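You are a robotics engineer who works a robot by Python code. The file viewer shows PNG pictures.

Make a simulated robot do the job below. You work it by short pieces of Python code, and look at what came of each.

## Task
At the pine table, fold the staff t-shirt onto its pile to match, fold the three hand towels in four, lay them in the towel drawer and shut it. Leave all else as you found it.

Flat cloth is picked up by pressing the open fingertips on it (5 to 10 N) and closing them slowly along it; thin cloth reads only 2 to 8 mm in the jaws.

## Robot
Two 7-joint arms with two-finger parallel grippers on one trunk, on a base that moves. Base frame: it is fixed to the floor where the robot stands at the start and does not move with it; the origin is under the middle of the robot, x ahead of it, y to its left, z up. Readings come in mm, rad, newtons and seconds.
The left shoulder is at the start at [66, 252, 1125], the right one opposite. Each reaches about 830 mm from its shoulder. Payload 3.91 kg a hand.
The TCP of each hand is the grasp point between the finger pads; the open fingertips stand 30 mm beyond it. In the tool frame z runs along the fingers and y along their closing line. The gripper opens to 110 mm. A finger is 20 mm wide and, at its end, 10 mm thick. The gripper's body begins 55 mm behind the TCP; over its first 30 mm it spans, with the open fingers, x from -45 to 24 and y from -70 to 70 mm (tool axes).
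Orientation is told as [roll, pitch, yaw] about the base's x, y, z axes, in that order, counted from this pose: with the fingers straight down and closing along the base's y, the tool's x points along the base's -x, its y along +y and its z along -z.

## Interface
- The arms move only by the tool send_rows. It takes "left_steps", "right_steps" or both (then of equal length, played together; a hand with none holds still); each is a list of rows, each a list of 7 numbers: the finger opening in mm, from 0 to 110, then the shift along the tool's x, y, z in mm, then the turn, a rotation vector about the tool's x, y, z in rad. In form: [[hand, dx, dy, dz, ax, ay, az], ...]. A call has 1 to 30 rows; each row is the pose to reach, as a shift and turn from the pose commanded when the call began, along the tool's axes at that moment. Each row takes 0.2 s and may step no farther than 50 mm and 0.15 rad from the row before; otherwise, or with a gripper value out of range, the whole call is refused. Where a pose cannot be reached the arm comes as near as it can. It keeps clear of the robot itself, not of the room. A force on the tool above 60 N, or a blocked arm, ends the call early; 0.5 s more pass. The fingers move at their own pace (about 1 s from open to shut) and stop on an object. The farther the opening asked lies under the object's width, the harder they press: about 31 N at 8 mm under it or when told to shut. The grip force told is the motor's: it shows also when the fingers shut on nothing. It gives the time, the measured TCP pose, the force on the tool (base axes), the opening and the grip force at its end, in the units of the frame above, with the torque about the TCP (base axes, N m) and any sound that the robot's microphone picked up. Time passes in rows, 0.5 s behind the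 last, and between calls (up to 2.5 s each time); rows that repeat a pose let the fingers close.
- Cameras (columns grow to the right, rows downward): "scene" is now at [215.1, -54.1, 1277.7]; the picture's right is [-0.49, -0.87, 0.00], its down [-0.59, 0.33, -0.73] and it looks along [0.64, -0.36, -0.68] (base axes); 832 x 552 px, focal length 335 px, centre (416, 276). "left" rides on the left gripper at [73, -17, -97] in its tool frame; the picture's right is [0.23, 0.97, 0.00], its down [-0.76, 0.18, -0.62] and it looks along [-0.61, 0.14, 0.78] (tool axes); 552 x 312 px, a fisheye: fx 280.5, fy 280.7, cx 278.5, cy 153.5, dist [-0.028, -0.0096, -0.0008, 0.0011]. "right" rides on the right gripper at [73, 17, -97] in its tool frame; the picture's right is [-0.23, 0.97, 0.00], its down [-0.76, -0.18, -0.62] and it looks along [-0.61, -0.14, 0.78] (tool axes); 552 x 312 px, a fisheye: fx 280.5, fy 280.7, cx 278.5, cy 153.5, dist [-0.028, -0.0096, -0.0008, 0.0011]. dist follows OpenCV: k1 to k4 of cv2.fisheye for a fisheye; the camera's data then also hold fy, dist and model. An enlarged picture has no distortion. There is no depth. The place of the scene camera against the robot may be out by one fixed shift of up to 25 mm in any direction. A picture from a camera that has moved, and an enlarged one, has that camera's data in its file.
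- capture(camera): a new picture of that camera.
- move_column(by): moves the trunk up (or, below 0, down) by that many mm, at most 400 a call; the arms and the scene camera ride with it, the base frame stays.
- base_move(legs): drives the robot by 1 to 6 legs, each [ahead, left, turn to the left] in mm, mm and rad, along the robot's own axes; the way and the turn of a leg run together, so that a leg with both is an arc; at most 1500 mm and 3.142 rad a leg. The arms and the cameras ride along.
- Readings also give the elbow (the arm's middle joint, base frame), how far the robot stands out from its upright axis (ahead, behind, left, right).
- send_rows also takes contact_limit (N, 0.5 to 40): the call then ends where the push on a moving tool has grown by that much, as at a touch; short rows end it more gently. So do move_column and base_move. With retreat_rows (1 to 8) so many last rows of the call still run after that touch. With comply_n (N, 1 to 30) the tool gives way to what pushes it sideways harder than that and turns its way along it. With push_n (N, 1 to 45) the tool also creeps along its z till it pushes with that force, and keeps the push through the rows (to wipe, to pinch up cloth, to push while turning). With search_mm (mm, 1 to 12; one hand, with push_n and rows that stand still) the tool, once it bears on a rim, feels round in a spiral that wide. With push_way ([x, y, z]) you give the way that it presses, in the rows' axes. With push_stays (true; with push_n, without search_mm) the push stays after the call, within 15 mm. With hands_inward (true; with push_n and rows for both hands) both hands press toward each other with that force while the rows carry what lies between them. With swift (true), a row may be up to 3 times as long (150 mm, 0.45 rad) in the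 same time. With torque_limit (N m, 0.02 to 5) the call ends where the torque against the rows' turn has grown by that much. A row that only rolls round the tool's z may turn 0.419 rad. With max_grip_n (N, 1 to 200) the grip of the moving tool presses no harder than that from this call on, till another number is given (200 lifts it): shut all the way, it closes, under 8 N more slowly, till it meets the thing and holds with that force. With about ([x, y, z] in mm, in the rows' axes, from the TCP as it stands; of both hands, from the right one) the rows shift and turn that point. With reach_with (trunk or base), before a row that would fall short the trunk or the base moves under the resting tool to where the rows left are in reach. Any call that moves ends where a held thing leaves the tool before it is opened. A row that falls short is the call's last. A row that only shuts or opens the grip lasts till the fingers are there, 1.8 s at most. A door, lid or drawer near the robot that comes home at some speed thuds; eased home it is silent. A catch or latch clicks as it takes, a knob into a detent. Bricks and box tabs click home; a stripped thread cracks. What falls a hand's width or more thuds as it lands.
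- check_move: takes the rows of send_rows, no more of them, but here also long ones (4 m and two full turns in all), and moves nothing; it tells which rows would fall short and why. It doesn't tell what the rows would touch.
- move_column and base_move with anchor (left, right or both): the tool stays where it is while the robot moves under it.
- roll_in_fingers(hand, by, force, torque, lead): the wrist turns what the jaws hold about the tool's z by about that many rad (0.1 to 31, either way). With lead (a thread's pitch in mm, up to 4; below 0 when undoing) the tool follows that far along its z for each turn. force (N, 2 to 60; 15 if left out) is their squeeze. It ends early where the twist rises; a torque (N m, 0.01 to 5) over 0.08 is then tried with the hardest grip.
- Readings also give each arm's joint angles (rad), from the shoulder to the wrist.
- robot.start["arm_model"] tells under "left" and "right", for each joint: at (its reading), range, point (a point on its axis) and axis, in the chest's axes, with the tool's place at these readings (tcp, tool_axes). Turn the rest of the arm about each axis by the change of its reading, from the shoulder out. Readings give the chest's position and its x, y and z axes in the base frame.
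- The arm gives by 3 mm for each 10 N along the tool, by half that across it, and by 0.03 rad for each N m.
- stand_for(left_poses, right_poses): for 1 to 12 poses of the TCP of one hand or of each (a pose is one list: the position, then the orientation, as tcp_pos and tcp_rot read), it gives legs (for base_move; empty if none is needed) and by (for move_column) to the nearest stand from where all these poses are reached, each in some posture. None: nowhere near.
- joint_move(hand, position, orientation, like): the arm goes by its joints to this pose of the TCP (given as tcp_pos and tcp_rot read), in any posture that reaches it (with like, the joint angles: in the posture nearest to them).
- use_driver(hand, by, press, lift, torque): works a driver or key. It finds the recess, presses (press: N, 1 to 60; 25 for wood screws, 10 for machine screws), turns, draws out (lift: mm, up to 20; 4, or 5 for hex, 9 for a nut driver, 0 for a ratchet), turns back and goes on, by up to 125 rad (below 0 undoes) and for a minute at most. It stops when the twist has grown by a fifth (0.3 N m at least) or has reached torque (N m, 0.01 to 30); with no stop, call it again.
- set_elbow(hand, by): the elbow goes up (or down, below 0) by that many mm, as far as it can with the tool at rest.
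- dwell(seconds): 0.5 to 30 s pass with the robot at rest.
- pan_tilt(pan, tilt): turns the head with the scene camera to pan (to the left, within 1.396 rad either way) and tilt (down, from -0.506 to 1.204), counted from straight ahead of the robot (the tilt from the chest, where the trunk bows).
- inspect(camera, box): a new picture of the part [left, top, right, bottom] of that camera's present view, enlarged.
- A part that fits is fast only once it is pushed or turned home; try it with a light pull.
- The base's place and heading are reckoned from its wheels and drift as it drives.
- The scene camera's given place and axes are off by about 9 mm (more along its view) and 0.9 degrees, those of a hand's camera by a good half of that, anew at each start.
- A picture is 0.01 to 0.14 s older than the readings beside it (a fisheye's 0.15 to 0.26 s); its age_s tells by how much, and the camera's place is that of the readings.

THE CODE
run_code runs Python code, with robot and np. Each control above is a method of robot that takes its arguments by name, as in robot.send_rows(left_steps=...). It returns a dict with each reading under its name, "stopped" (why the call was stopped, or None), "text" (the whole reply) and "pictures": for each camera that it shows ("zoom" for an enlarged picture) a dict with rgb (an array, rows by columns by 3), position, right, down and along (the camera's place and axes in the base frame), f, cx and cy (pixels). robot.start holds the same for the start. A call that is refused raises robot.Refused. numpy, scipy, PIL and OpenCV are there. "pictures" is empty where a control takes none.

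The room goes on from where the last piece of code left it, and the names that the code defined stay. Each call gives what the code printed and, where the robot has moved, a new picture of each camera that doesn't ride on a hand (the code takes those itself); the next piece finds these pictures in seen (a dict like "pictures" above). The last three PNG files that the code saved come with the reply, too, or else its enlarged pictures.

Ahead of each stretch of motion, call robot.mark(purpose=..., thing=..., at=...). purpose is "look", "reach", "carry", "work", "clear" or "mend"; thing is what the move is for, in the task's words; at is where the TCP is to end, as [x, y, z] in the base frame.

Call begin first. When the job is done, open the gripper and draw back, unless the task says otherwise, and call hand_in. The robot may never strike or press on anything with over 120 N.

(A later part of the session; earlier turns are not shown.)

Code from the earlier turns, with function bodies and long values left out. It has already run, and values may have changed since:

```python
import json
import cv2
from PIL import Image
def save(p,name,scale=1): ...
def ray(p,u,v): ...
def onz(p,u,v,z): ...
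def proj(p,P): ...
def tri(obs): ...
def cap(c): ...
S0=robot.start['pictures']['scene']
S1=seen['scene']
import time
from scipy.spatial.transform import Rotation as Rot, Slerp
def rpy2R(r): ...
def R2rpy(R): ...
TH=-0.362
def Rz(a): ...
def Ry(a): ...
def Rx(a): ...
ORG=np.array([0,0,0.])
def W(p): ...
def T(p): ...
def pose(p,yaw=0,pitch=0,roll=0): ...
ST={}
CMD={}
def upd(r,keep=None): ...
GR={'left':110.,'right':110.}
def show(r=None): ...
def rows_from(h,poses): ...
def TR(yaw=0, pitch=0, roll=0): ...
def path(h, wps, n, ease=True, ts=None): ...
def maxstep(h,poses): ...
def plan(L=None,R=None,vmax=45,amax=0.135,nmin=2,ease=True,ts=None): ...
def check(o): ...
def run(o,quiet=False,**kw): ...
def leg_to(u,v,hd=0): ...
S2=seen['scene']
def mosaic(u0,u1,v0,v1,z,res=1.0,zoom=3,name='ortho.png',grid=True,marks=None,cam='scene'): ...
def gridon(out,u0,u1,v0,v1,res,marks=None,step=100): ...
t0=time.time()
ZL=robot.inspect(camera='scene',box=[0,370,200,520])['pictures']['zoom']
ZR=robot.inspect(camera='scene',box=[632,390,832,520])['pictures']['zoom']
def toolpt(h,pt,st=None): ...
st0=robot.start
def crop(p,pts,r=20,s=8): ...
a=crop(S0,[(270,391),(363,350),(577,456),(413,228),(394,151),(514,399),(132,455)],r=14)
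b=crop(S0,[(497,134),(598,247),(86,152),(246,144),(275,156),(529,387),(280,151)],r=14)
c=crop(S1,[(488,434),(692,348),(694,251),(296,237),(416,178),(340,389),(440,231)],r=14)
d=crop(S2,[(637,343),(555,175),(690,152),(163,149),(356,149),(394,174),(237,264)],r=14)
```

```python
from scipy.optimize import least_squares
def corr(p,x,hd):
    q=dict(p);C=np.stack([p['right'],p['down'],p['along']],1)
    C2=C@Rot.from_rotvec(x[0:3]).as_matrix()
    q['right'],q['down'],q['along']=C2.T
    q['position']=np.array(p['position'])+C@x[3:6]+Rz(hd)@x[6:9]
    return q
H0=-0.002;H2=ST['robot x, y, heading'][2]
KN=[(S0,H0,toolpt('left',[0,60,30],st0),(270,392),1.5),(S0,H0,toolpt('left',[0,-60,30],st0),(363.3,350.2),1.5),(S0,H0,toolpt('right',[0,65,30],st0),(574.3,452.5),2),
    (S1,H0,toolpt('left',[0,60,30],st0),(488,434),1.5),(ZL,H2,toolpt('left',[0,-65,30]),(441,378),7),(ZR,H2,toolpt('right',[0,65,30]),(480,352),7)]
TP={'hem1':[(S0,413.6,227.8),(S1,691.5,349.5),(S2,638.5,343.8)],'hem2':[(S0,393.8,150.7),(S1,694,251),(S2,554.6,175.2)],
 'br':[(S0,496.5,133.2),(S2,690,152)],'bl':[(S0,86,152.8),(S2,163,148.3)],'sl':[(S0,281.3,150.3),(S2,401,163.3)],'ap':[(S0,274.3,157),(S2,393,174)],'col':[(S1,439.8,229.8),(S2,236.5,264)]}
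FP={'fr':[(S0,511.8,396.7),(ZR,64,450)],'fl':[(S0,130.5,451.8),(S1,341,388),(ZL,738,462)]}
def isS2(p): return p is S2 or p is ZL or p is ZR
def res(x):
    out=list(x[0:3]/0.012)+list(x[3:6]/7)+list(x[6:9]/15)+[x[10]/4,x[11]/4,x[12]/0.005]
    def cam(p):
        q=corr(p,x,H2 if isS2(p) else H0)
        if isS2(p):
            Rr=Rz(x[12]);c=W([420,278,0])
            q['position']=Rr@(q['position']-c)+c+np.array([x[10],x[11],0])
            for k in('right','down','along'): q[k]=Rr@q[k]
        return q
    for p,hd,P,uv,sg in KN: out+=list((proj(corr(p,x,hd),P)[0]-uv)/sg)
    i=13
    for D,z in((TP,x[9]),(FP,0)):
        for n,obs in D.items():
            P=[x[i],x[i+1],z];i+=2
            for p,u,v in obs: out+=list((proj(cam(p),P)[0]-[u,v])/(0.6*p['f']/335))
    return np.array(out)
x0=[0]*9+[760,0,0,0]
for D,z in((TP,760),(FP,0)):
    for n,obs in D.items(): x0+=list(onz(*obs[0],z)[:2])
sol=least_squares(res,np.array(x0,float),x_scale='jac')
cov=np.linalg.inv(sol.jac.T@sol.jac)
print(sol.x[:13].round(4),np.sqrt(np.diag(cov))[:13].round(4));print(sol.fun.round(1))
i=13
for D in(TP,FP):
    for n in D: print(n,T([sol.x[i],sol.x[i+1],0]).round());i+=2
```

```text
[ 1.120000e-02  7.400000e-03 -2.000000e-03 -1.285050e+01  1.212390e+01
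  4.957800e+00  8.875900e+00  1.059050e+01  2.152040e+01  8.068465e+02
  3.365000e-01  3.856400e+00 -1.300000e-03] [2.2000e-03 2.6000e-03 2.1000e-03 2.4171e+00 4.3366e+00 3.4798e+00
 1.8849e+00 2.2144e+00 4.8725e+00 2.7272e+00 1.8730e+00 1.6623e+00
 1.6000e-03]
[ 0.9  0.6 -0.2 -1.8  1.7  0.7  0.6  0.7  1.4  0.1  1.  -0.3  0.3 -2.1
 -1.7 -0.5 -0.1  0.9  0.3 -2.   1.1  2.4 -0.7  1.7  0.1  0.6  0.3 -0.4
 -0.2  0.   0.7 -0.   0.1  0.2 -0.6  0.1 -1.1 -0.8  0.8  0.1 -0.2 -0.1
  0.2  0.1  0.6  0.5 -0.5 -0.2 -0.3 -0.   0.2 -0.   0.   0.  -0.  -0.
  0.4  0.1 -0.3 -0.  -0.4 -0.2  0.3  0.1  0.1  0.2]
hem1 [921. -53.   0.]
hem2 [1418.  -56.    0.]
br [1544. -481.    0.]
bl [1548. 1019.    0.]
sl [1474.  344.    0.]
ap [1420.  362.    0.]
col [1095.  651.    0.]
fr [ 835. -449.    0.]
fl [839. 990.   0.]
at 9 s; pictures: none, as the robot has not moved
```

```python
CAL=sol.x[:9].copy()
def fix(p):
    q=corr(p,CAL,ST['robot x, y, heading'][2]);q['raw']={k:v for k,v in p.items() if k!='rgb'};q['hd']=ST['robot x, y, heading'][2];q['st']=dict(ST);return q
def cap(c='scene'):
    p=robot.capture(camera=c)['pictures'][c]
    if c=='scene': return fix(p)
    p=dict(p);p['st']=dict(ST);return p
def insp(box,c='scene'):
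    p=robot.inspect(camera=c,box=[int(b) for b in box])['pictures']['zoom']
    if c=='scene': return fix(p)
    p=dict(p);p['st']=dict(ST);return p
def mosaic(u0,u1,v0,v1,z=None,res=1.0,zoom=3,name='ortho.png',grid=True,marks=None,cam='scene',step=100):
    z=z or ZT
    base=cap(cam)
    us=np.arange(u1,u0,-res);vs=np.arange(v1,v0,-res)
    VV,UU=np.meshgrid(vs,us)
    P=(Rz(TH)@np.stack([UU.ravel(),VV.ravel(),np.full(UU.size,z)])).T+ORG
    uv=proj(base,P);H,Wd=base['rgb'].shape[:2]
    ok=(uv[:,0]>=0)&(uv[:,0]<Wd)&(uv[:,1]>=0)&(uv[:,1]<H)
    m=(uv-0.5).reshape(UU.shape+(2,)).astype(np.float32)
    out=cv2.remap(base['rgb'],m[...,0],m[...,1],cv2.INTER_CUBIC)
    if zoom>1:
        x0,y0=uv[ok].min(0);x1,y1=uv[ok].max(0);w=Wd/zoom;h=H/zoom
        nx=int(np.ceil((x1-x0)/(w*0.92)));ny=int(np.ceil((y1-y0)/(h*0.92)))
        for i in range(nx):
            for j in range(ny):
                cx=x0+(i+.5)*(x1-x0)/nx;cy=y0+(j+.5)*(y1-y0)/ny
                cx=np.clip(cx,w/2,Wd-w/2);cy=np.clip(cy,h/2,H-h/2)
                if not (ok&(abs(uv[:,0]-cx)<w/2)&(abs(uv[:,1]-cy)<h/2)).any(): continue
                q=insp([cx-w/2,cy-h/2,cx+w/2,cy+h/2],cam)
                mm=(proj(q,P)-0.5).reshape(UU.shape+(2,)).astype(np.float32);hh,ww=q['rgb'].shape[:2]
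                k=(mm[...,0]>1)&(mm[...,0]<ww-2)&(mm[...,1]>1)&(mm[...,1]<hh-2)
                t=cv2.remap(q['rgb'],mm[...,0],mm[...,1],cv2.INTER_LINEAR);out[k]=t[k]
    raw=out.copy()
    if grid: out=gridon(out,u0,u1,v0,v1,res,marks,step)
    if name: save(out,name)
    return dict(rgb=raw,u0=u0,u1=u1,v0=v0,v1=v1,res=res,base=base)
ZT=805
M0=mosaic(750,1600,-530,1070,res=1,zoom=2.5)
```

```text
at 9 s; pictures: ortho.png
```

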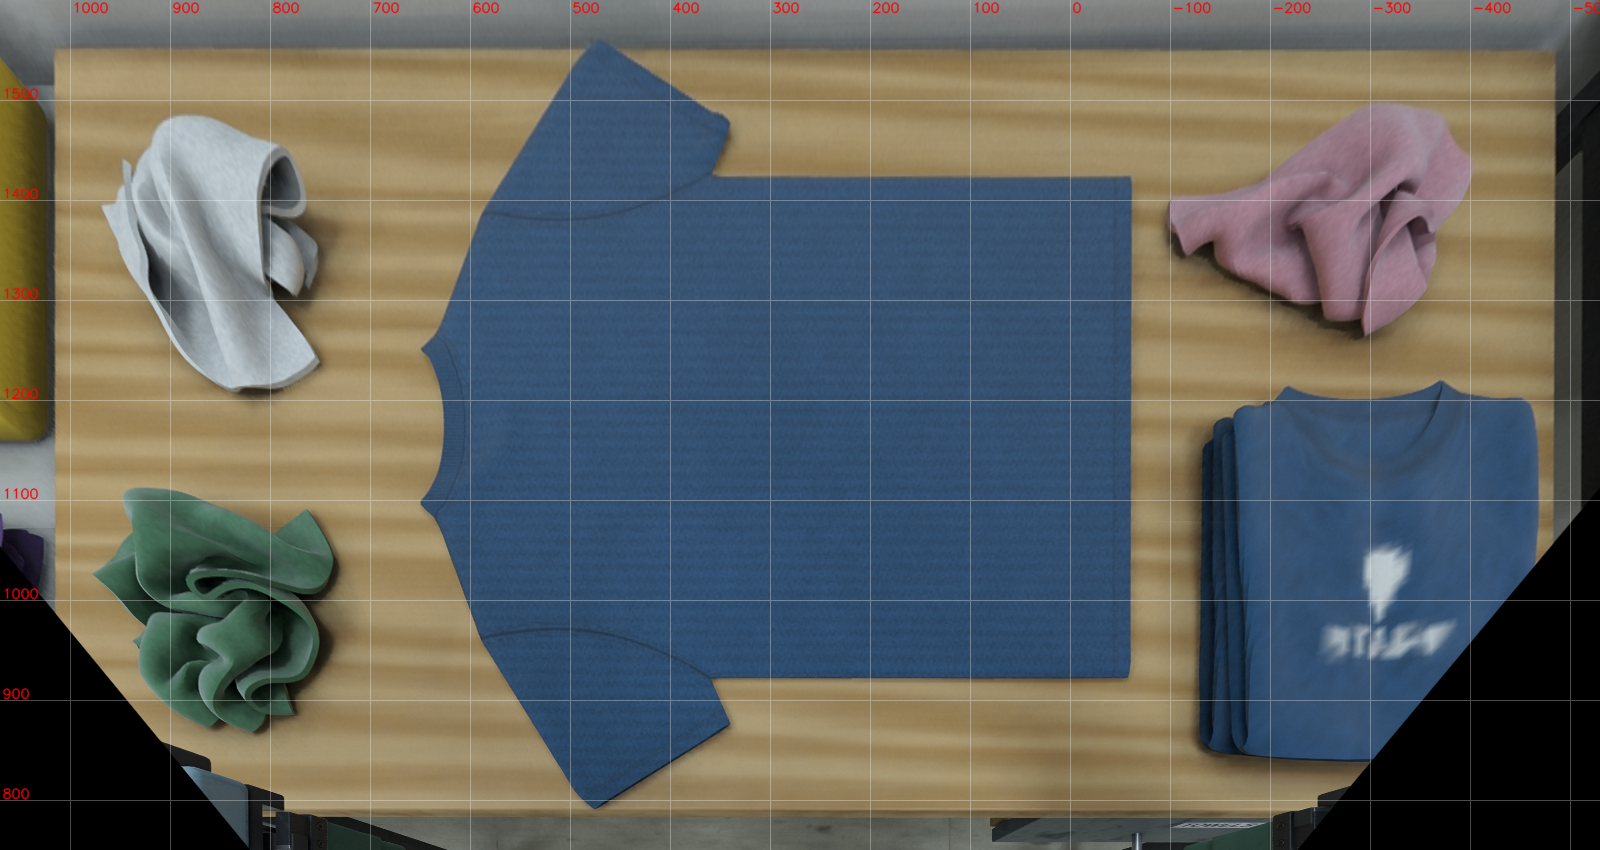

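```python
import os,glob
print(sorted(os.listdir('.'))[:12])
im=Image.open(glob.glob('002_zoom*')[0]);print(im.info)
```

```text
['.link', '.mark', '.new', '.shown', 'L0.png', 'R0.png', 'crops.png', 'now.json', 'ortho.png', 'pics', 'printed.txt']
Traceback (most recent call last):
  File "code12", line 4, in <module>
    im=Image.open(glob.glob('002_zoom*')[0]);print(im.info)
                  ~~~~~~~~~~~~~~~~~~~~~~^^^
IndexError: list index out of range
at 9 s; pictures: none, as the robot has not moved
```

```python
print(sorted(os.listdir('pics'))[:12])
im=Image.open(glob.glob('pics/002_zoom*')[0]);print(im.info)
```

```text
['000_left.json', '000_left.png', '000_right.json', '000_right.png', '000_scene.json', '000_scene.png', '001_scene.json', '001_scene.png', '002_zoom.json', '002_zoom.png', '003_zoom.json', '003_zoom.png']
Traceback (most recent call last):
  File "code13", line 3, in <module>
    im=Image.open(glob.glob('pics/002_zoom*')[0]);print(im.info)
PIL.UnidentifiedImageError: cannot identify image file 'pics/002_zoom.json'
at 9 s; pictures: none, as the robot has not moved
```

```python
j=json.load(open('pics/002_zoom.json'));print(j)
Z0={k:(np.array(v) if isinstance(v,list) else v) for k,v in j.items()};Z0['rgb']=np.array(Image.open('pics/002_zoom.png').convert('RGB'))
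Z0=corr(Z0,CAL,H0)
Z2=insp([600,215,832,410])
def ortho(p,u0,u1,v0,v1,z,res=1):
    us=np.arange(u1,u0,-res);vs=np.arange(v1,v0,-res);VV,UU=np.meshgrid(vs,us)
    P=(Rz(TH)@np.stack([UU.ravel(),VV.ravel(),np.full(UU.size,z)])).T+ORG
    m=(proj(p,P)-0.5).reshape(UU.shape+(2,)).astype(np.float32)
    return cv2.remap(p['rgb'],m[...,0],m[...,1],cv2.INTER_CUBIC)
for z in range(820,875,5):
    a=ortho(Z0,880,1060,-360,-180,z)[...,0].astype(np.float32);b=ortho(Z2,880,1060,-360,-180,z)[...,0].astype(np.float32)
    print(z,np.corrcoef(a.ravel(),b.ravel())[0,1].round(3),np.round(cv2.phaseCorrelate(a,b)[0],1))
z=845
save(np.hstack([gridon(ortho(p,780,1220,-450,-80,z,0.6),780,1220,-450,-80,0.6,step=50) for p in (Z0,Z2)]),'pile.png')
```

```text
{'position': [215.1, -54.1, 1277.7], 'right': [-0.4892, -0.8722, 0.0], 'down': [-0.5944, 0.3334, -0.7318], 'along': [0.6383, -0.358, -0.6815], 'f': 880.5, 'cx': 195.2, 'cy': 436.3, 'age_s': 0.077}
820 0.373 [12.7 14.3]
825 0.542 [7.2 6.5]
830 0.731 [6.9 5.9]
835 0.886 [3.7 0.4]
840 0.867 [ 0.3 -3.9]
845 0.704 [ -4.8 -11.5]
850 0.514 [ -7.  -16.5]
855 0.343 [ -8.5 -17.2]
860 0.212 [-11.2 -21.8]
865 0.116 [13.2  1.1]
870 0.07 [-15.8  -1. ]
at 9 s; pictures: pile.png
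```

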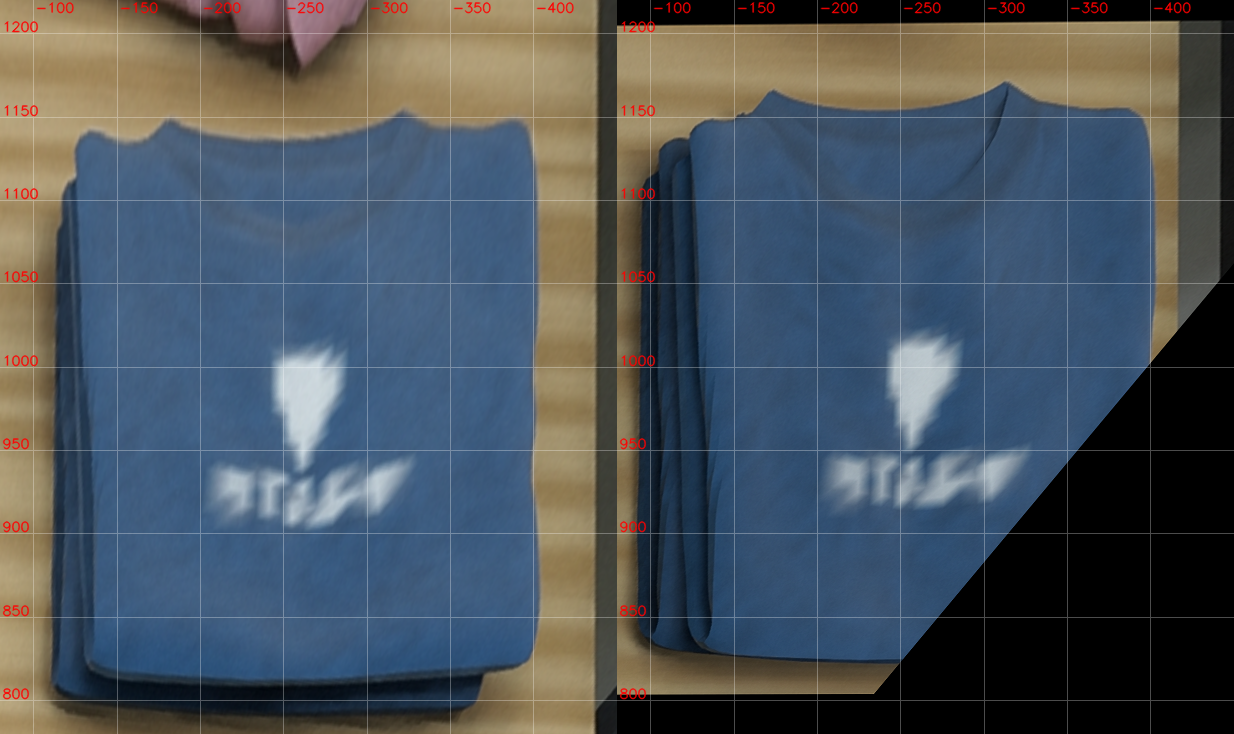

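```python
AM=robot.start['arm_model']
def fk_chest(h,q):
    m=AM[h];R=np.eye(3);t=np.zeros(3);pts=[];axs=[]
    for i in range(7):
        a=np.array(m['axis'][i]);p=np.array(m['point'][i])
        pts.append(R@p+t);axs.append(R@a)
        Ri=Rot.from_rotvec(a/np.linalg.norm(a)*(q[i]-m['at'][i])).as_matrix()
        t=t+R@(p-Ri@p);R=R@Ri
    return R@np.array(m['tcp'])+t,R@np.array(m['tool_axes']).T,np.array(pts),np.array(axs)
def chest_now(): return np.array(ST['chest position'],float),np.array(ST['chest axes'],float).T
def fk(h,q,ch=None):
    c,C=ch or chest_now();p,R,pts,axs=fk_chest(h,q);return c+C@p,C@R,c+pts@C.T
for h in('left','right'):
    p,R,pts=fk(h,ST[h+'_joint angles']);print(p.round(),ST[h+'_tcp_pos'],R2rpy(R).round(3),ST[h+'_tcp_rot'])
def ik(h,p,R,q0,ch=None,it=60,marg=0.06):
    c,C=ch or chest_now();pt=C.T@(p-c);Rt=C.T@R;q=np.array(q0,float);rg=np.array(AM[h]['range']);lo=rg[:,0]+marg;hi=rg[:,1]-marg
    for k in range(it):
        x,X,pts,axs=fk_chest(h,q)
        e=np.r_[pt-x,300*Rot.from_matrix(Rt@X.T).as_rotvec()]
        if np.linalg.norm(e)<0.3: break
        J=np.vstack([np.cross(axs,x-pts).T,300*axs.T])
        for _ in range(2):
            dq=J.T@np.linalg.solve(J@J.T+200*np.eye(6),e)
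            bad=((q<=lo+1e-6)&(dq<0))|((q>=hi-1e-6)&(dq>0))
            if not bad.any(): break
            J[:,bad]=0
        dq*=min(1,0.3/np.abs(dq).max());q=np.clip(q+dq,lo,hi)
    return q,np.linalg.norm(e)
def chest_at(u,v,hd=0,x=48.3,z=1134.8,bow=0.485):
    return W([u,v,0])+Rz(TH+hd)@np.array([x,0,z]),Rz(TH+hd)@Ry(bow)
def follow(h,wps,ch,q=None,verbose=True):
    q=np.array(q if q is not None else ST[h+'_joint angles']);out=[]
    for w in wps:
        q,e=ik(h,w[0],w[1],q,ch);out.append(round(e))
        if verbose: print(h,T(w[0]).round(),round(e),q.round(2))
    return out
def tip(u,v,z,yaw=0,pitch=0,roll=0,g=0):
    # pose from the point between the finger tips
    R=TR(yaw,pitch,roll);return (W([u,v,z])-R[:,2]*30,R,g)
for bu in(400,440,480):
  for yl in(1.57,-1.57):
    L=[tip(830,470,900,yl),tip(830,470,805,yl),tip(650,470,815,yl,-0.3),tip(720,470,950,yl,-0.3),tip(855,470,980,yl),tip(1060,470,825,yl,0.3)]
    Rr=[tip(950,-45,900,-yl),tip(950,-45,805,-yl),tip(770,-45,815,-yl,-0.3),tip(855,-45,880,-yl),tip(940,-45,825,-yl,0.3)]
    print(bu,yl,follow('left',L,chest_at(bu,230),verbose=False),follow('right',Rr,chest_at(bu,230),verbose=False))
```

```text
[906. 363. 920.] [906.0, 363.3, 919.8] [-0.002 -0.001 -0.356] [-0.002, 0.0, -0.356]
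[ 638. -348.  919.] [638.7, -348.4, 919.8] [-0.001  0.    -0.361] [-0.002, -0.002, -0.361]
400 1.57 [0, 0, 108, 68, 0, 21] [0, 0, 12, 0, 0]
400 -1.57 [0, 0, 108, 68, 0, 21] [0, 0, 12, 0, 0]
440 1.57 [0, 0, 138, 101, 0, 0] [0, 0, 45, 0, 0]
440 -1.57 [0, 0, 138, 101, 0, 0] [0, 0, 45, 0, 0]
480 1.57 [0, 0, 162, 134, 0, 0] [0, 0, 77, 0, 0]
480 -1.57 [0, 0, 162, 134, 0, 0] [0, 0, 76, 0, 0]
at 9 s; pictures: none, as the robot has not moved
```

```python
YL=-np.pi/2
o=plan(L=[tip(790,540,885,YL*0.6,g=60),tip(825,469,830,YL,g=32)],R=[tip(880,-45,880,0,g=60),tip(933,-29,830,0,g=36)])
r=check(o)
if 'every row' in r['text']:
    robot.mark(purpose='reach',thing='staff t-shirt',at=list(o['left'][-1][0]))
    run(o)
    Lc=cap('left');Rc=cap('right')
    save(np.hstack([Lc['rgb'],Rc['rgb']]),'hands.png',1.5)
```

```text
15 rows: every row is in reach
t 12.8 stopped None sound []
left T [825.2 469.  859.7] rpy [-0.002  0.004 -1.57 ] F [-0.1 -0.1  0.3] gap 32.0 gf 0.0 elb [ 719.  758. 1049.] q [ 1.73  0.83 -1.45  2.16  1.33 -1.6  -0.26]
right T [933.2 -28.6 859.9] rpy [-0.002  0.002  0.   ] F [-0.2 -0.1  0.2] gap 36.0 gf 0.0 elb [ 726. -187. 1215.] q [-0.63  2.38  0.68  1.75  1.84 -0.98  0.76]
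base T [420. 278.] hd -0.004 chest [ 468.  280. 1134.] bow 0.486 out [570.0, 300.0, 540.0, 550.0] travel [-389.0, 125.0]
at 13 s; pictures: scene, hands.png
```

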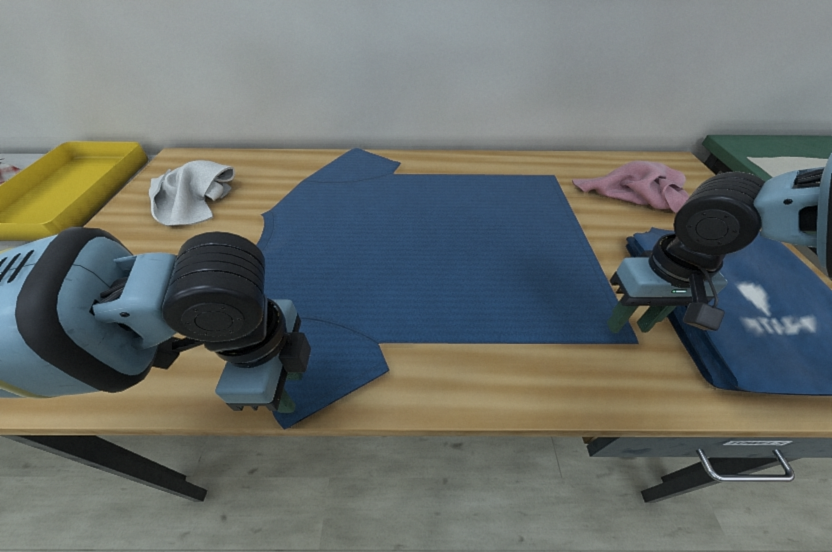

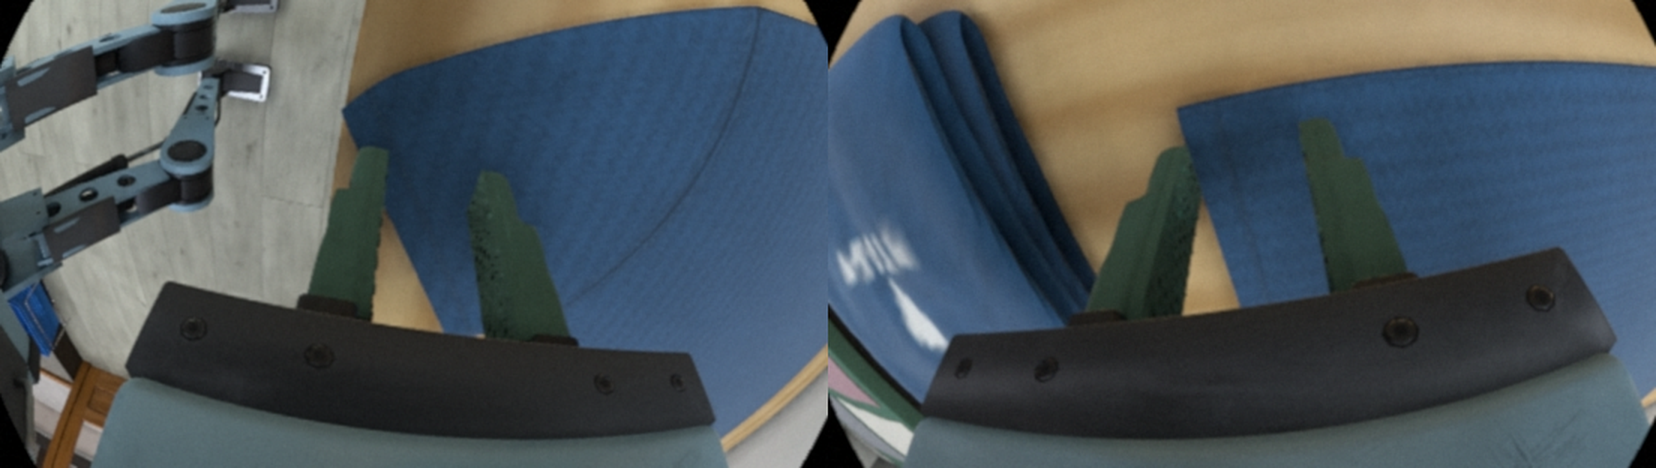

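```python
def fingerfoot(h,z=None,gap=None,st=None):
    st=st or ST
    g=(st[h+'_finger_gap'] if gap is None else gap)/2;out=[]
    for s in(1,-1):
        P=np.array([toolpt(h,[x,s*y,30],st) for x,y in((-10,g),(10,g),(10,g+10),(-10,g+10))])
        if z is not None: P[:,2]=z
        out.append(P)
    return out
def drawfoot(p,h,z=None,s=1,img=None,col=(255,0,0)):
    img=img if img is not None else cv2.resize(p['rgb'],None,fx=s,fy=s,interpolation=cv2.INTER_CUBIC)
    for P in fingerfoot(h,z,st=p.get('st')): cv2.polylines(img,[(proj(p,P)*s*16).astype(np.int32)],True,col,1,cv2.LINE_AA,4)
    return img
ims=[]
for p,h in((Lc,'left'),(Rc,'right')):
    a=drawfoot(p,h,None,3,col=(255,255,0));a=drawfoot(p,h,ZT,3,a);ims.append(a[:620,450:1250])
A=np.hstack(ims)
ims=[]
for box,h in(([230,360,350,440],'left'),([570,280,690,360],'right')):
    p=insp(box);a=drawfoot(p,h,None,1,col=(255,255,0));a=drawfoot(p,h,ZT,1,a);ims.append(a[:,16:816])
save(np.vstack([A,np.hstack(ims)]),'chk.png')
S3=cap()
print(tri([(Lc,343/1.5,110/1.5),(S2c:=corr(S2,CAL,H2),285,429)]),tri([(Rc,(1178-828)/1.5,108/1.5),(S2c,638.5,343.8)]))
print(T(onz(Lc,343/1.5,110/1.5,ZT)),T(onz(Rc,(1178-828)/1.5,108/1.5,ZT)))
```

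```text
(array([909.89461721, 163.81070317, 804.36957083]), [np.float64(0.893036786683873), np.float64(0.893036786683639)]) (array([ 835.76239243, -364.79530978,  822.34843311]), [np.float64(2.396067300033074), np.float64(2.3960673000327812)])
[793.75279629 475.25505031 805.        ] [914.524515   -50.58266882 805.        ]
at 13 s; pictures: chk.png
```

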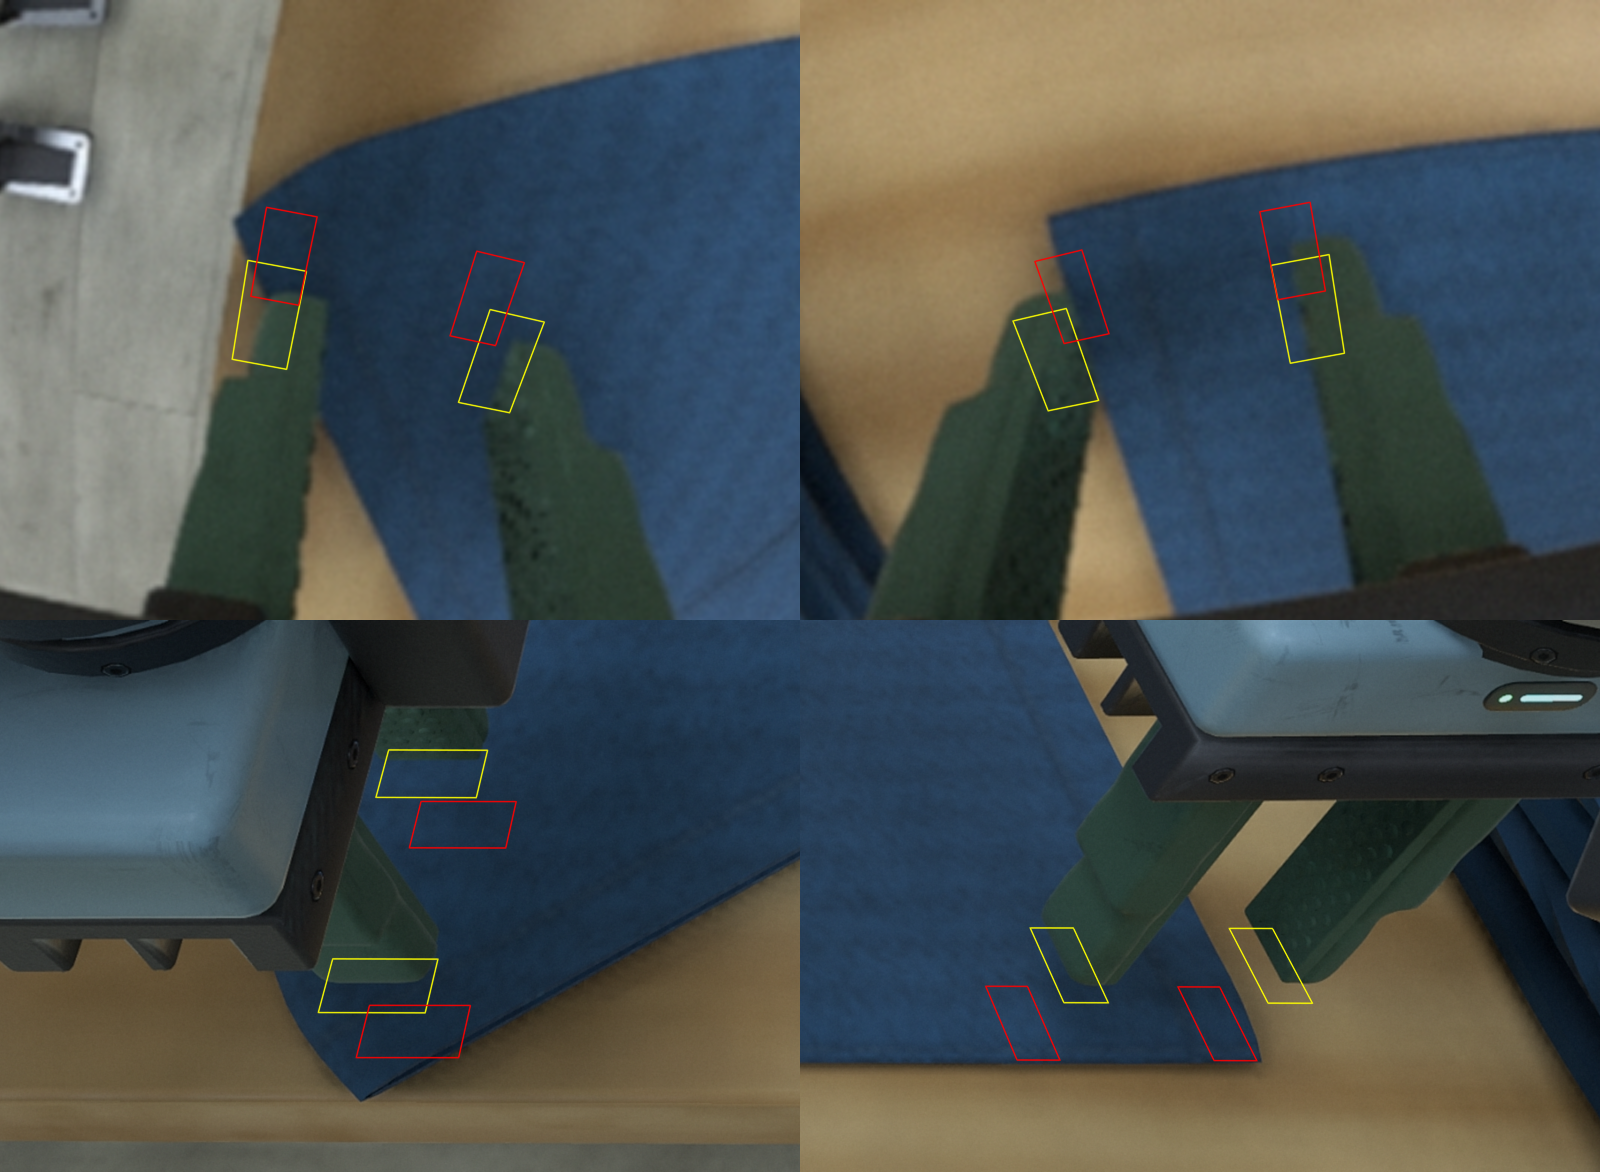

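```python
o=plan(L=[tip(823,470,818,YL,g=32),tip(823,470,792,YL,g=32)],R=[tip(930,-24,818,0,g=36),tip(930,-24,792,0,g=36)],vmax=6,ease=False)
robot.mark(purpose='reach',thing='staff t-shirt',at=list(W([823,470,835])))
r=run(o,contact_limit=3)
print(r['text'][:300])
```

```text
t 14.8 stopped stopped in row 7 (right hand): the force on the tool changed by as much as was asked; the commanded pose now lies on the row's line, as far along as the tool got sound []
left T [823.1 470.3 832.3] rpy [-0.002  0.003 -1.568] F [ 0.  -0.1  0.2] gap 32.0 gf 0.0 elb [ 716.  759. 1040.] q [ 1.69  0.83 -1.49  2.14  1.26 -1.54 -0.26]
right T [929.7 -23.6 833.6] rpy [-0.002  0.002  0.   ] F [ 0.4 -0.2  1.3] gap 36.0 gf 0.0 elb [ 735. -180. 1204.] q [-0.69  2.41  0.66  1.74  1.81 -0.92  0.8 ]
base T [420. 278.] hd -0.004 chest [ 468.  280. 1135.] bow 0.484 out [560.0, 300.0, 540.0, 540.0] travel [-390.0, 124.0]
time: 14.8
left_tcp_pos: [936.3, 148.3, 832.3]
left_tcp_rot: [-0.002, 0.003, -1.93]
left_contact_force: [0.0, -0.1, 0.2]
left_wrist_torque: [0.01, 0.0, 0.0]
left_finger_gap: 32.0
left_finger_force: 0.0
left_joint angles: [1.691, 0.831, -1.494, 2.143, 1.262, -1.545, -0.264]
left_elbow: [938.0, 456.0,
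at 15 s; pictures: scene
```

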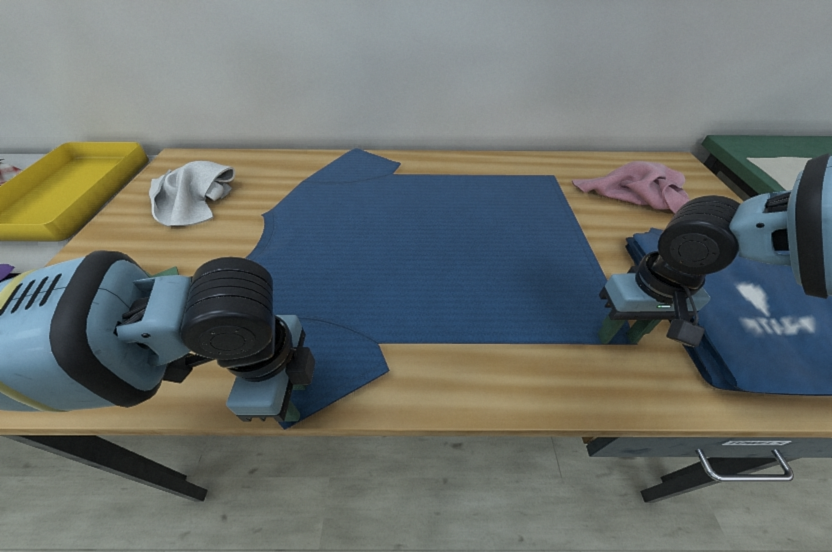

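```python
def hold(h,n,g=None):
    g=GR[h] if g is None else g
    gs=g if hasattr(g,'__len__') else [g]*n
    return [(CMD[h][0].copy(),CMD[h][1].copy(),x) for x in gs]
def pinch(hs,f=7,npress=6,rate=4.5,shift=None,**kw):
    n=int(np.ceil(max(GR[h] for h in hs)/rate));o={}
    for h in hs:
        gs=[GR[h]]*npress+list(np.linspace(GR[h],0,n+1)[1:])+[0,0]
        o[h]=hold(h,0,gs)
        if shift and h in shift:
            d=Rz(TH)@np.array(shift[h],float)
            o[h]=[(p+d*(1-g/GR[h]),R,g) for p,R,g in o[h]]
    return run(o,push_n=f,**kw)
robot.mark(purpose='reach',thing='staff t-shirt',at=list(W([823,470,832])))
r=pinch(['left','right'])
Lc=cap('left');Rc=cap('right')
def fz(box_l=[170,20,400,190],box_r=[150,20,380,190],name='hands.png',hs=('left','right')):
    save(np.hstack([insp(box_l if h=='left' else box_r,h)['rgb'] for h in hs]),name)
fz()
```

```text
t 24.2 stopped None sound []
left T [822.8 469.4 829.5] rpy [ 0.002 -0.003 -1.572] F [0.  0.  6.9] gap 2.8 gf 30.9 elb [ 715.  758. 1038.] q [ 1.68  0.83 -1.49  2.14  1.25 -1.54 -0.27]
right T [930.1 -23.5 833. ] rpy [-0.005 -0.004 -0.003] F [ 0.4 -0.8  6.8] gap 5.6 gf 5.0 elb [ 736. -180. 1205.] q [-0.69  2.41  0.66  1.74  1.8  -0.92  0.81]
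base T [420. 278.] hd -0.004 chest [ 468.  280. 1135.] bow 0.483 out [560.0, 300.0, 540.0, 540.0] travel [-390.0, 124.0]
at 24 s; pictures: scene, hands.png
```

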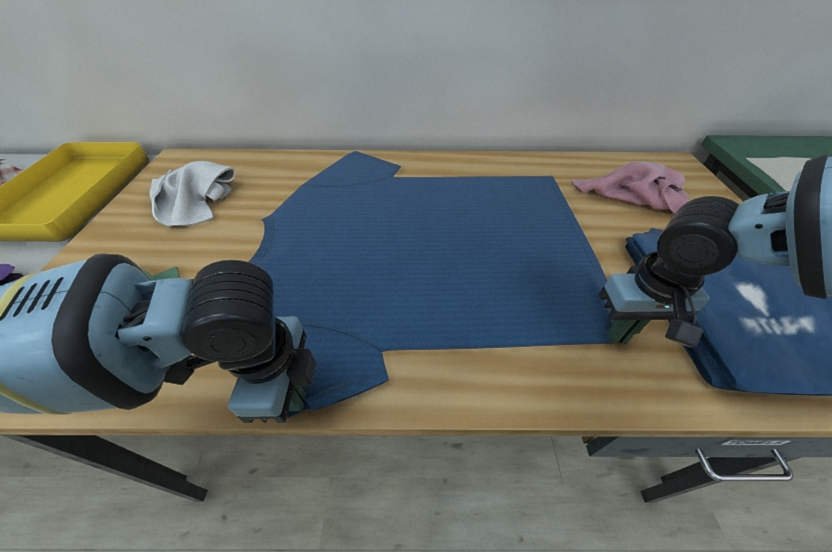

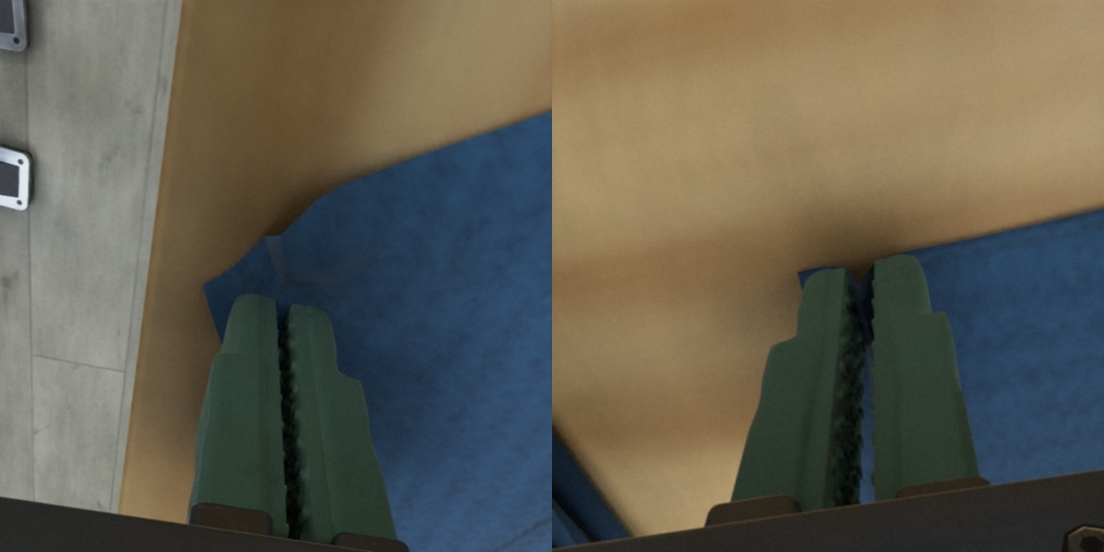

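```python
o=plan(L=[tip(820,469,807,YL,g=0),tip(683,469,812,YL,0.2,g=0)],R=[tip(927,-24,810,0,g=0),tip(776,-24,812,0,g=0)],vmax=18,ts=[0.15,1])
r=check(o)
if 'every row' in r['text']:
    robot.mark(purpose='work',thing='staff t-shirt',at=list(o['left'][-1][0]))
    run(o)
    M=mosaic(650,1500,-200,750,res=0.8,zoom=2)
```

```text
15 rows: every row is in reach
t 27.6 stopped None sound []
left T [688.8 469.4 838.8] rpy [-0.197  0.005 -1.568] F [ 0.4 -0.3 -0.2] gap 2.8 gf 30.9 elb [ 692.  775. 1029.] q [ 1.61  0.9  -1.52  2.47  1.36 -1.6  -0.01]
right T [775.5 -24.9 839.4] rpy [0.002 0.005 0.004] F [0.3 0.2 0. ] gap 5.6 gf 4.6 elb [ 655. -250. 1202.] q [-0.52  2.1   0.53  2.32  1.41 -0.99  1.18]
base T [420. 278.] hd -0.004 chest [ 468.  280. 1136.] bow 0.483 out [400.0, 300.0, 560.0, 610.0] travel [-390.0, 124.0]
at 28 s; pictures: scene, ortho.png
```

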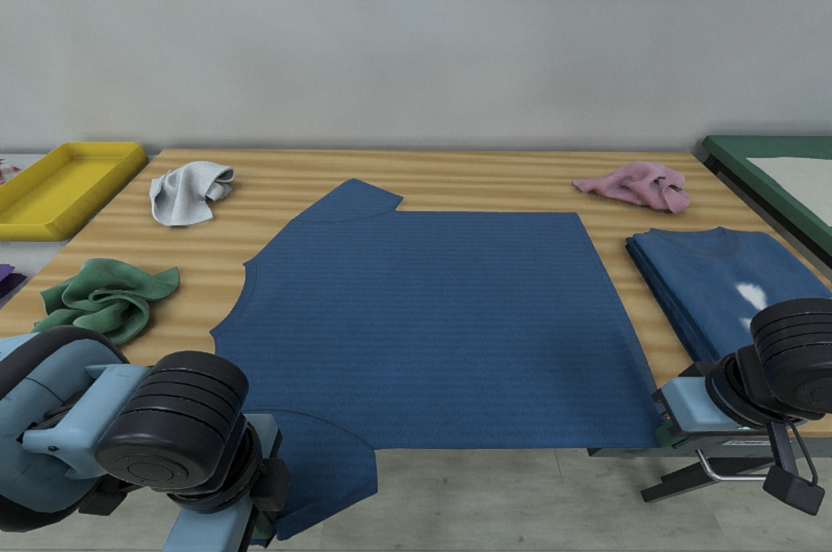

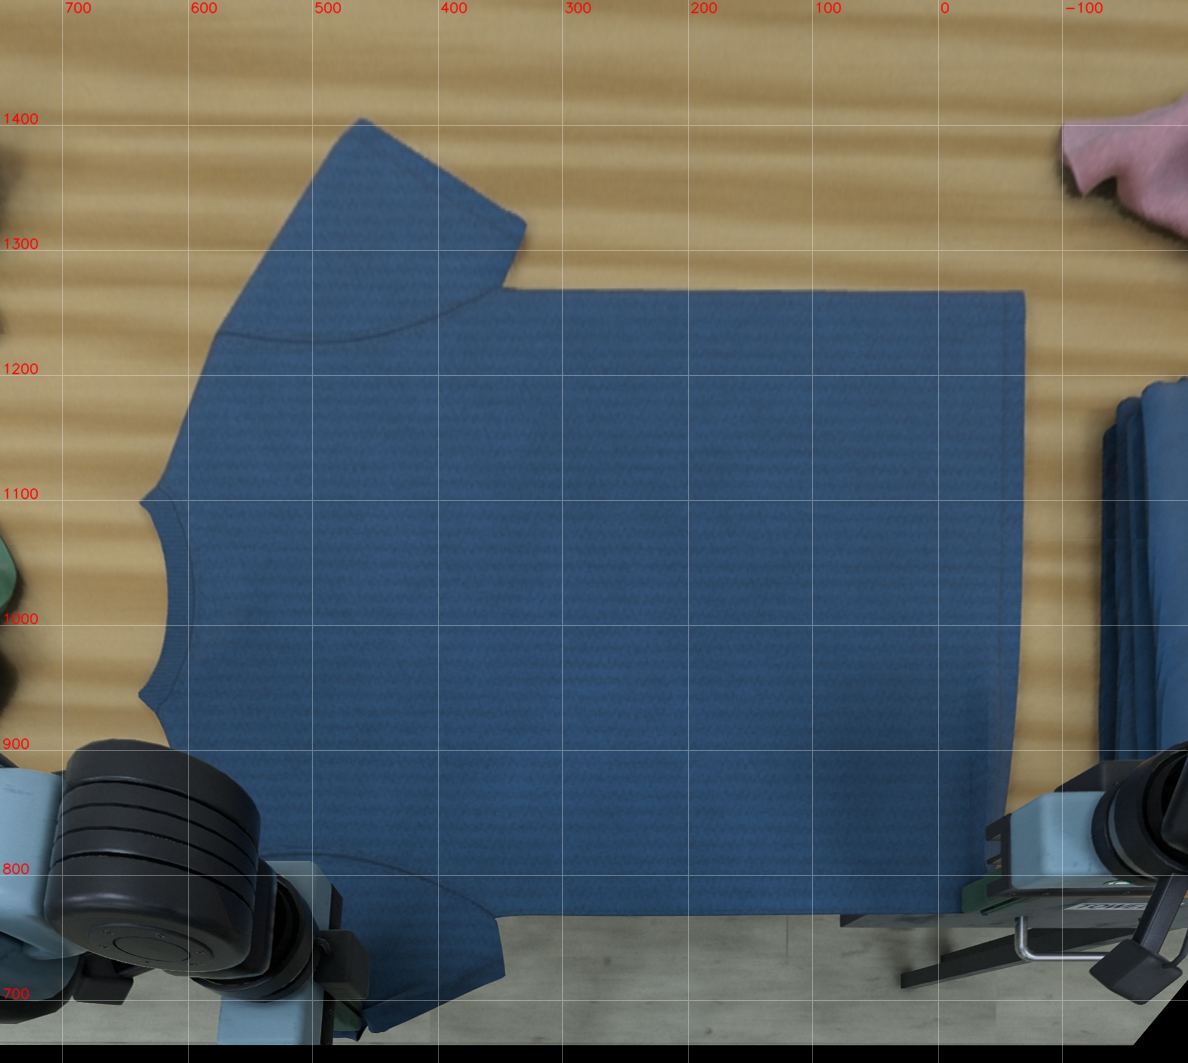

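```python
ZT=803
def arc(u0,u1,v,z0,z1,b,ph,yaw,p0,p1,g=0,v1=None):
    out=[]
    for f in ph:
        a=np.pi*f;s=(1-np.cos(a))/2
        out.append(tip(u0+(u1-u0)*s,v if v1 is None else v+(v1-v)*s,z0+(z1-z0)*s+b*np.sin(a)**1.3,yaw,p0+(p1-p0)*f,g=g))
    return out
ph1=[.125,.25,.375,.5];ph2=[.625,.75,.875,1]
aL=lambda ph:arc(683,1078,469,810,815,150,ph,YL,0.2,0.45)
aR=lambda ph:arc(776,960,-24,810,826,72,ph,0,0,0.75)
print(follow('left',aL(ph2),chest_at(560,278),verbose=False),follow('right',aR(ph2),chest_at(560,278),verbose=False))
o=plan(L=aL(ph1),R=aR(ph1),vmax=28,ts=[1,2,3,4])
r=check(o)
if 'every row' in r['text']:
    robot.mark(purpose='work',thing='staff t-shirt',at=list(W([1078,469,845])))
    run(o)
    r=upd(robot.base_move(legs=[leg_to(550,278)],anchor='both'));show(r)
```

```text
[0, 0, 0, 0] [0, 0, 0, 0]
15 rows: every row is in reach
t 31.6 stopped None sound []
left T [890.2 469.2 987. ] rpy [-0.323  0.003 -1.57 ] F [-0.2  0.  -0.1] gap 2.8 gf 31.0 elb [ 764.  714. 1141.] q [ 2.1   0.66 -1.51  1.68  1.9  -1.82 -0.5 ]
right T [878.8 -25.1 914.2] rpy [0.01  0.378 0.009] F [ 0.5  0.3 -0.4] gap 5.6 gf 5.2 elb [ 723. -186. 1228.] q [-0.6   2.38  0.74  1.7   2.15 -1.37  0.62]
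base T [420. 278.] hd -0.004 chest [ 468.  280. 1136.] bow 0.483 out [590.0, 300.0, 500.0, 550.0] travel [-390.0, 124.0]
t 35.2 stopped None sound []
left T [890.8 468.8 987.3] rpy [-0.323  0.    -1.565] F [-0.1 -0.   0. ] gap 2.8 gf 30.9 elb [ 858.  762. 1139.] q [ 2.1   0.84 -1.48  2.2   1.99 -1.72 -0.17]
right T [879.4 -25.2 913.9] rpy [0.007 0.381 0.011] F [ 0.6  0.2 -0.3] gap 5.6 gf 4.2 elb [ 781. -244. 1229.] q [-0.39  2.12  0.61  2.22  1.99 -1.31  0.89]
base T [550. 277.] hd 0.006 chest [ 599.  280. 1135.] bow 0.484 out [460.0, 300.0, 540.0, 610.0] travel [-390.0, 124.0]
at 36 s; pictures: scene
```

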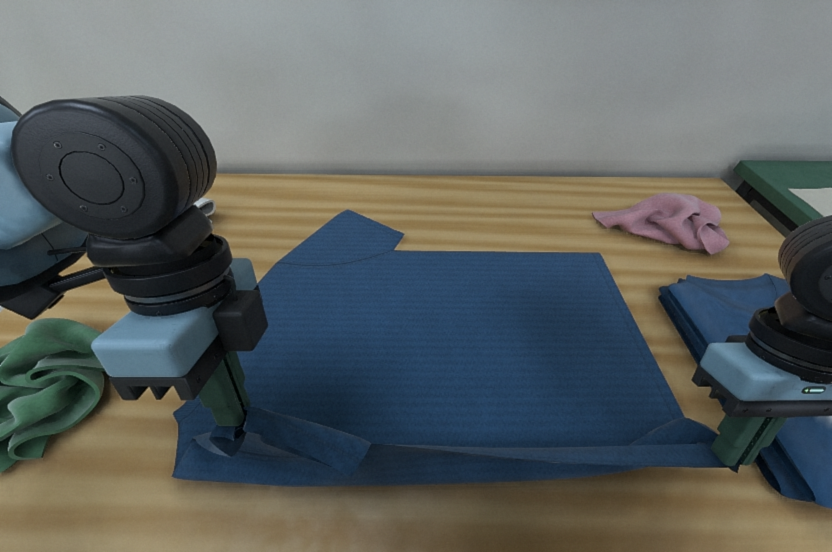

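```python
o=plan(L=aL(ph2),R=aR(ph2),vmax=25,ts=[1,2,3,4])
r=check(o)
if 'every row' in r['text']:
    robot.mark(purpose='work',thing='staff t-shirt',at=list(W([1078,469,845])))
    run(o)
    M=mosaic(780,1450,-200,750,res=0.8,zoom=2)
    fz([120,0,440,215],[120,0,440,215])
```

```text
16 rows: every row is in reach
t 39.6 stopped None sound []
left T [1091.4  468.7  841.6] rpy [-4.490e-01 -1.000e-03 -1.575e+00] F [-0.2  0.2  0.2] gap 2.8 gf 31.2 elb [ 925.  643. 1068.] q [ 1.88  0.42 -1.61  1.12  1.76 -1.74 -0.87]
right T [981.1 -23.6 848.2] rpy [0.004 0.75  0.002] F [1.5 0.  0.1] gap 5.6 gf 4.8 elb [ 894. -158. 1161.] q [-0.88  2.48  0.78  1.48  2.28 -1.57  0.52]
base T [550. 277.] hd 0.006 chest [ 599.  280. 1135.] bow 0.485 out [690.0, 300.0, 430.0, 520.0] travel [-390.0, 124.0]
at 40 s; pictures: scene, ortho.png, hands.png
```

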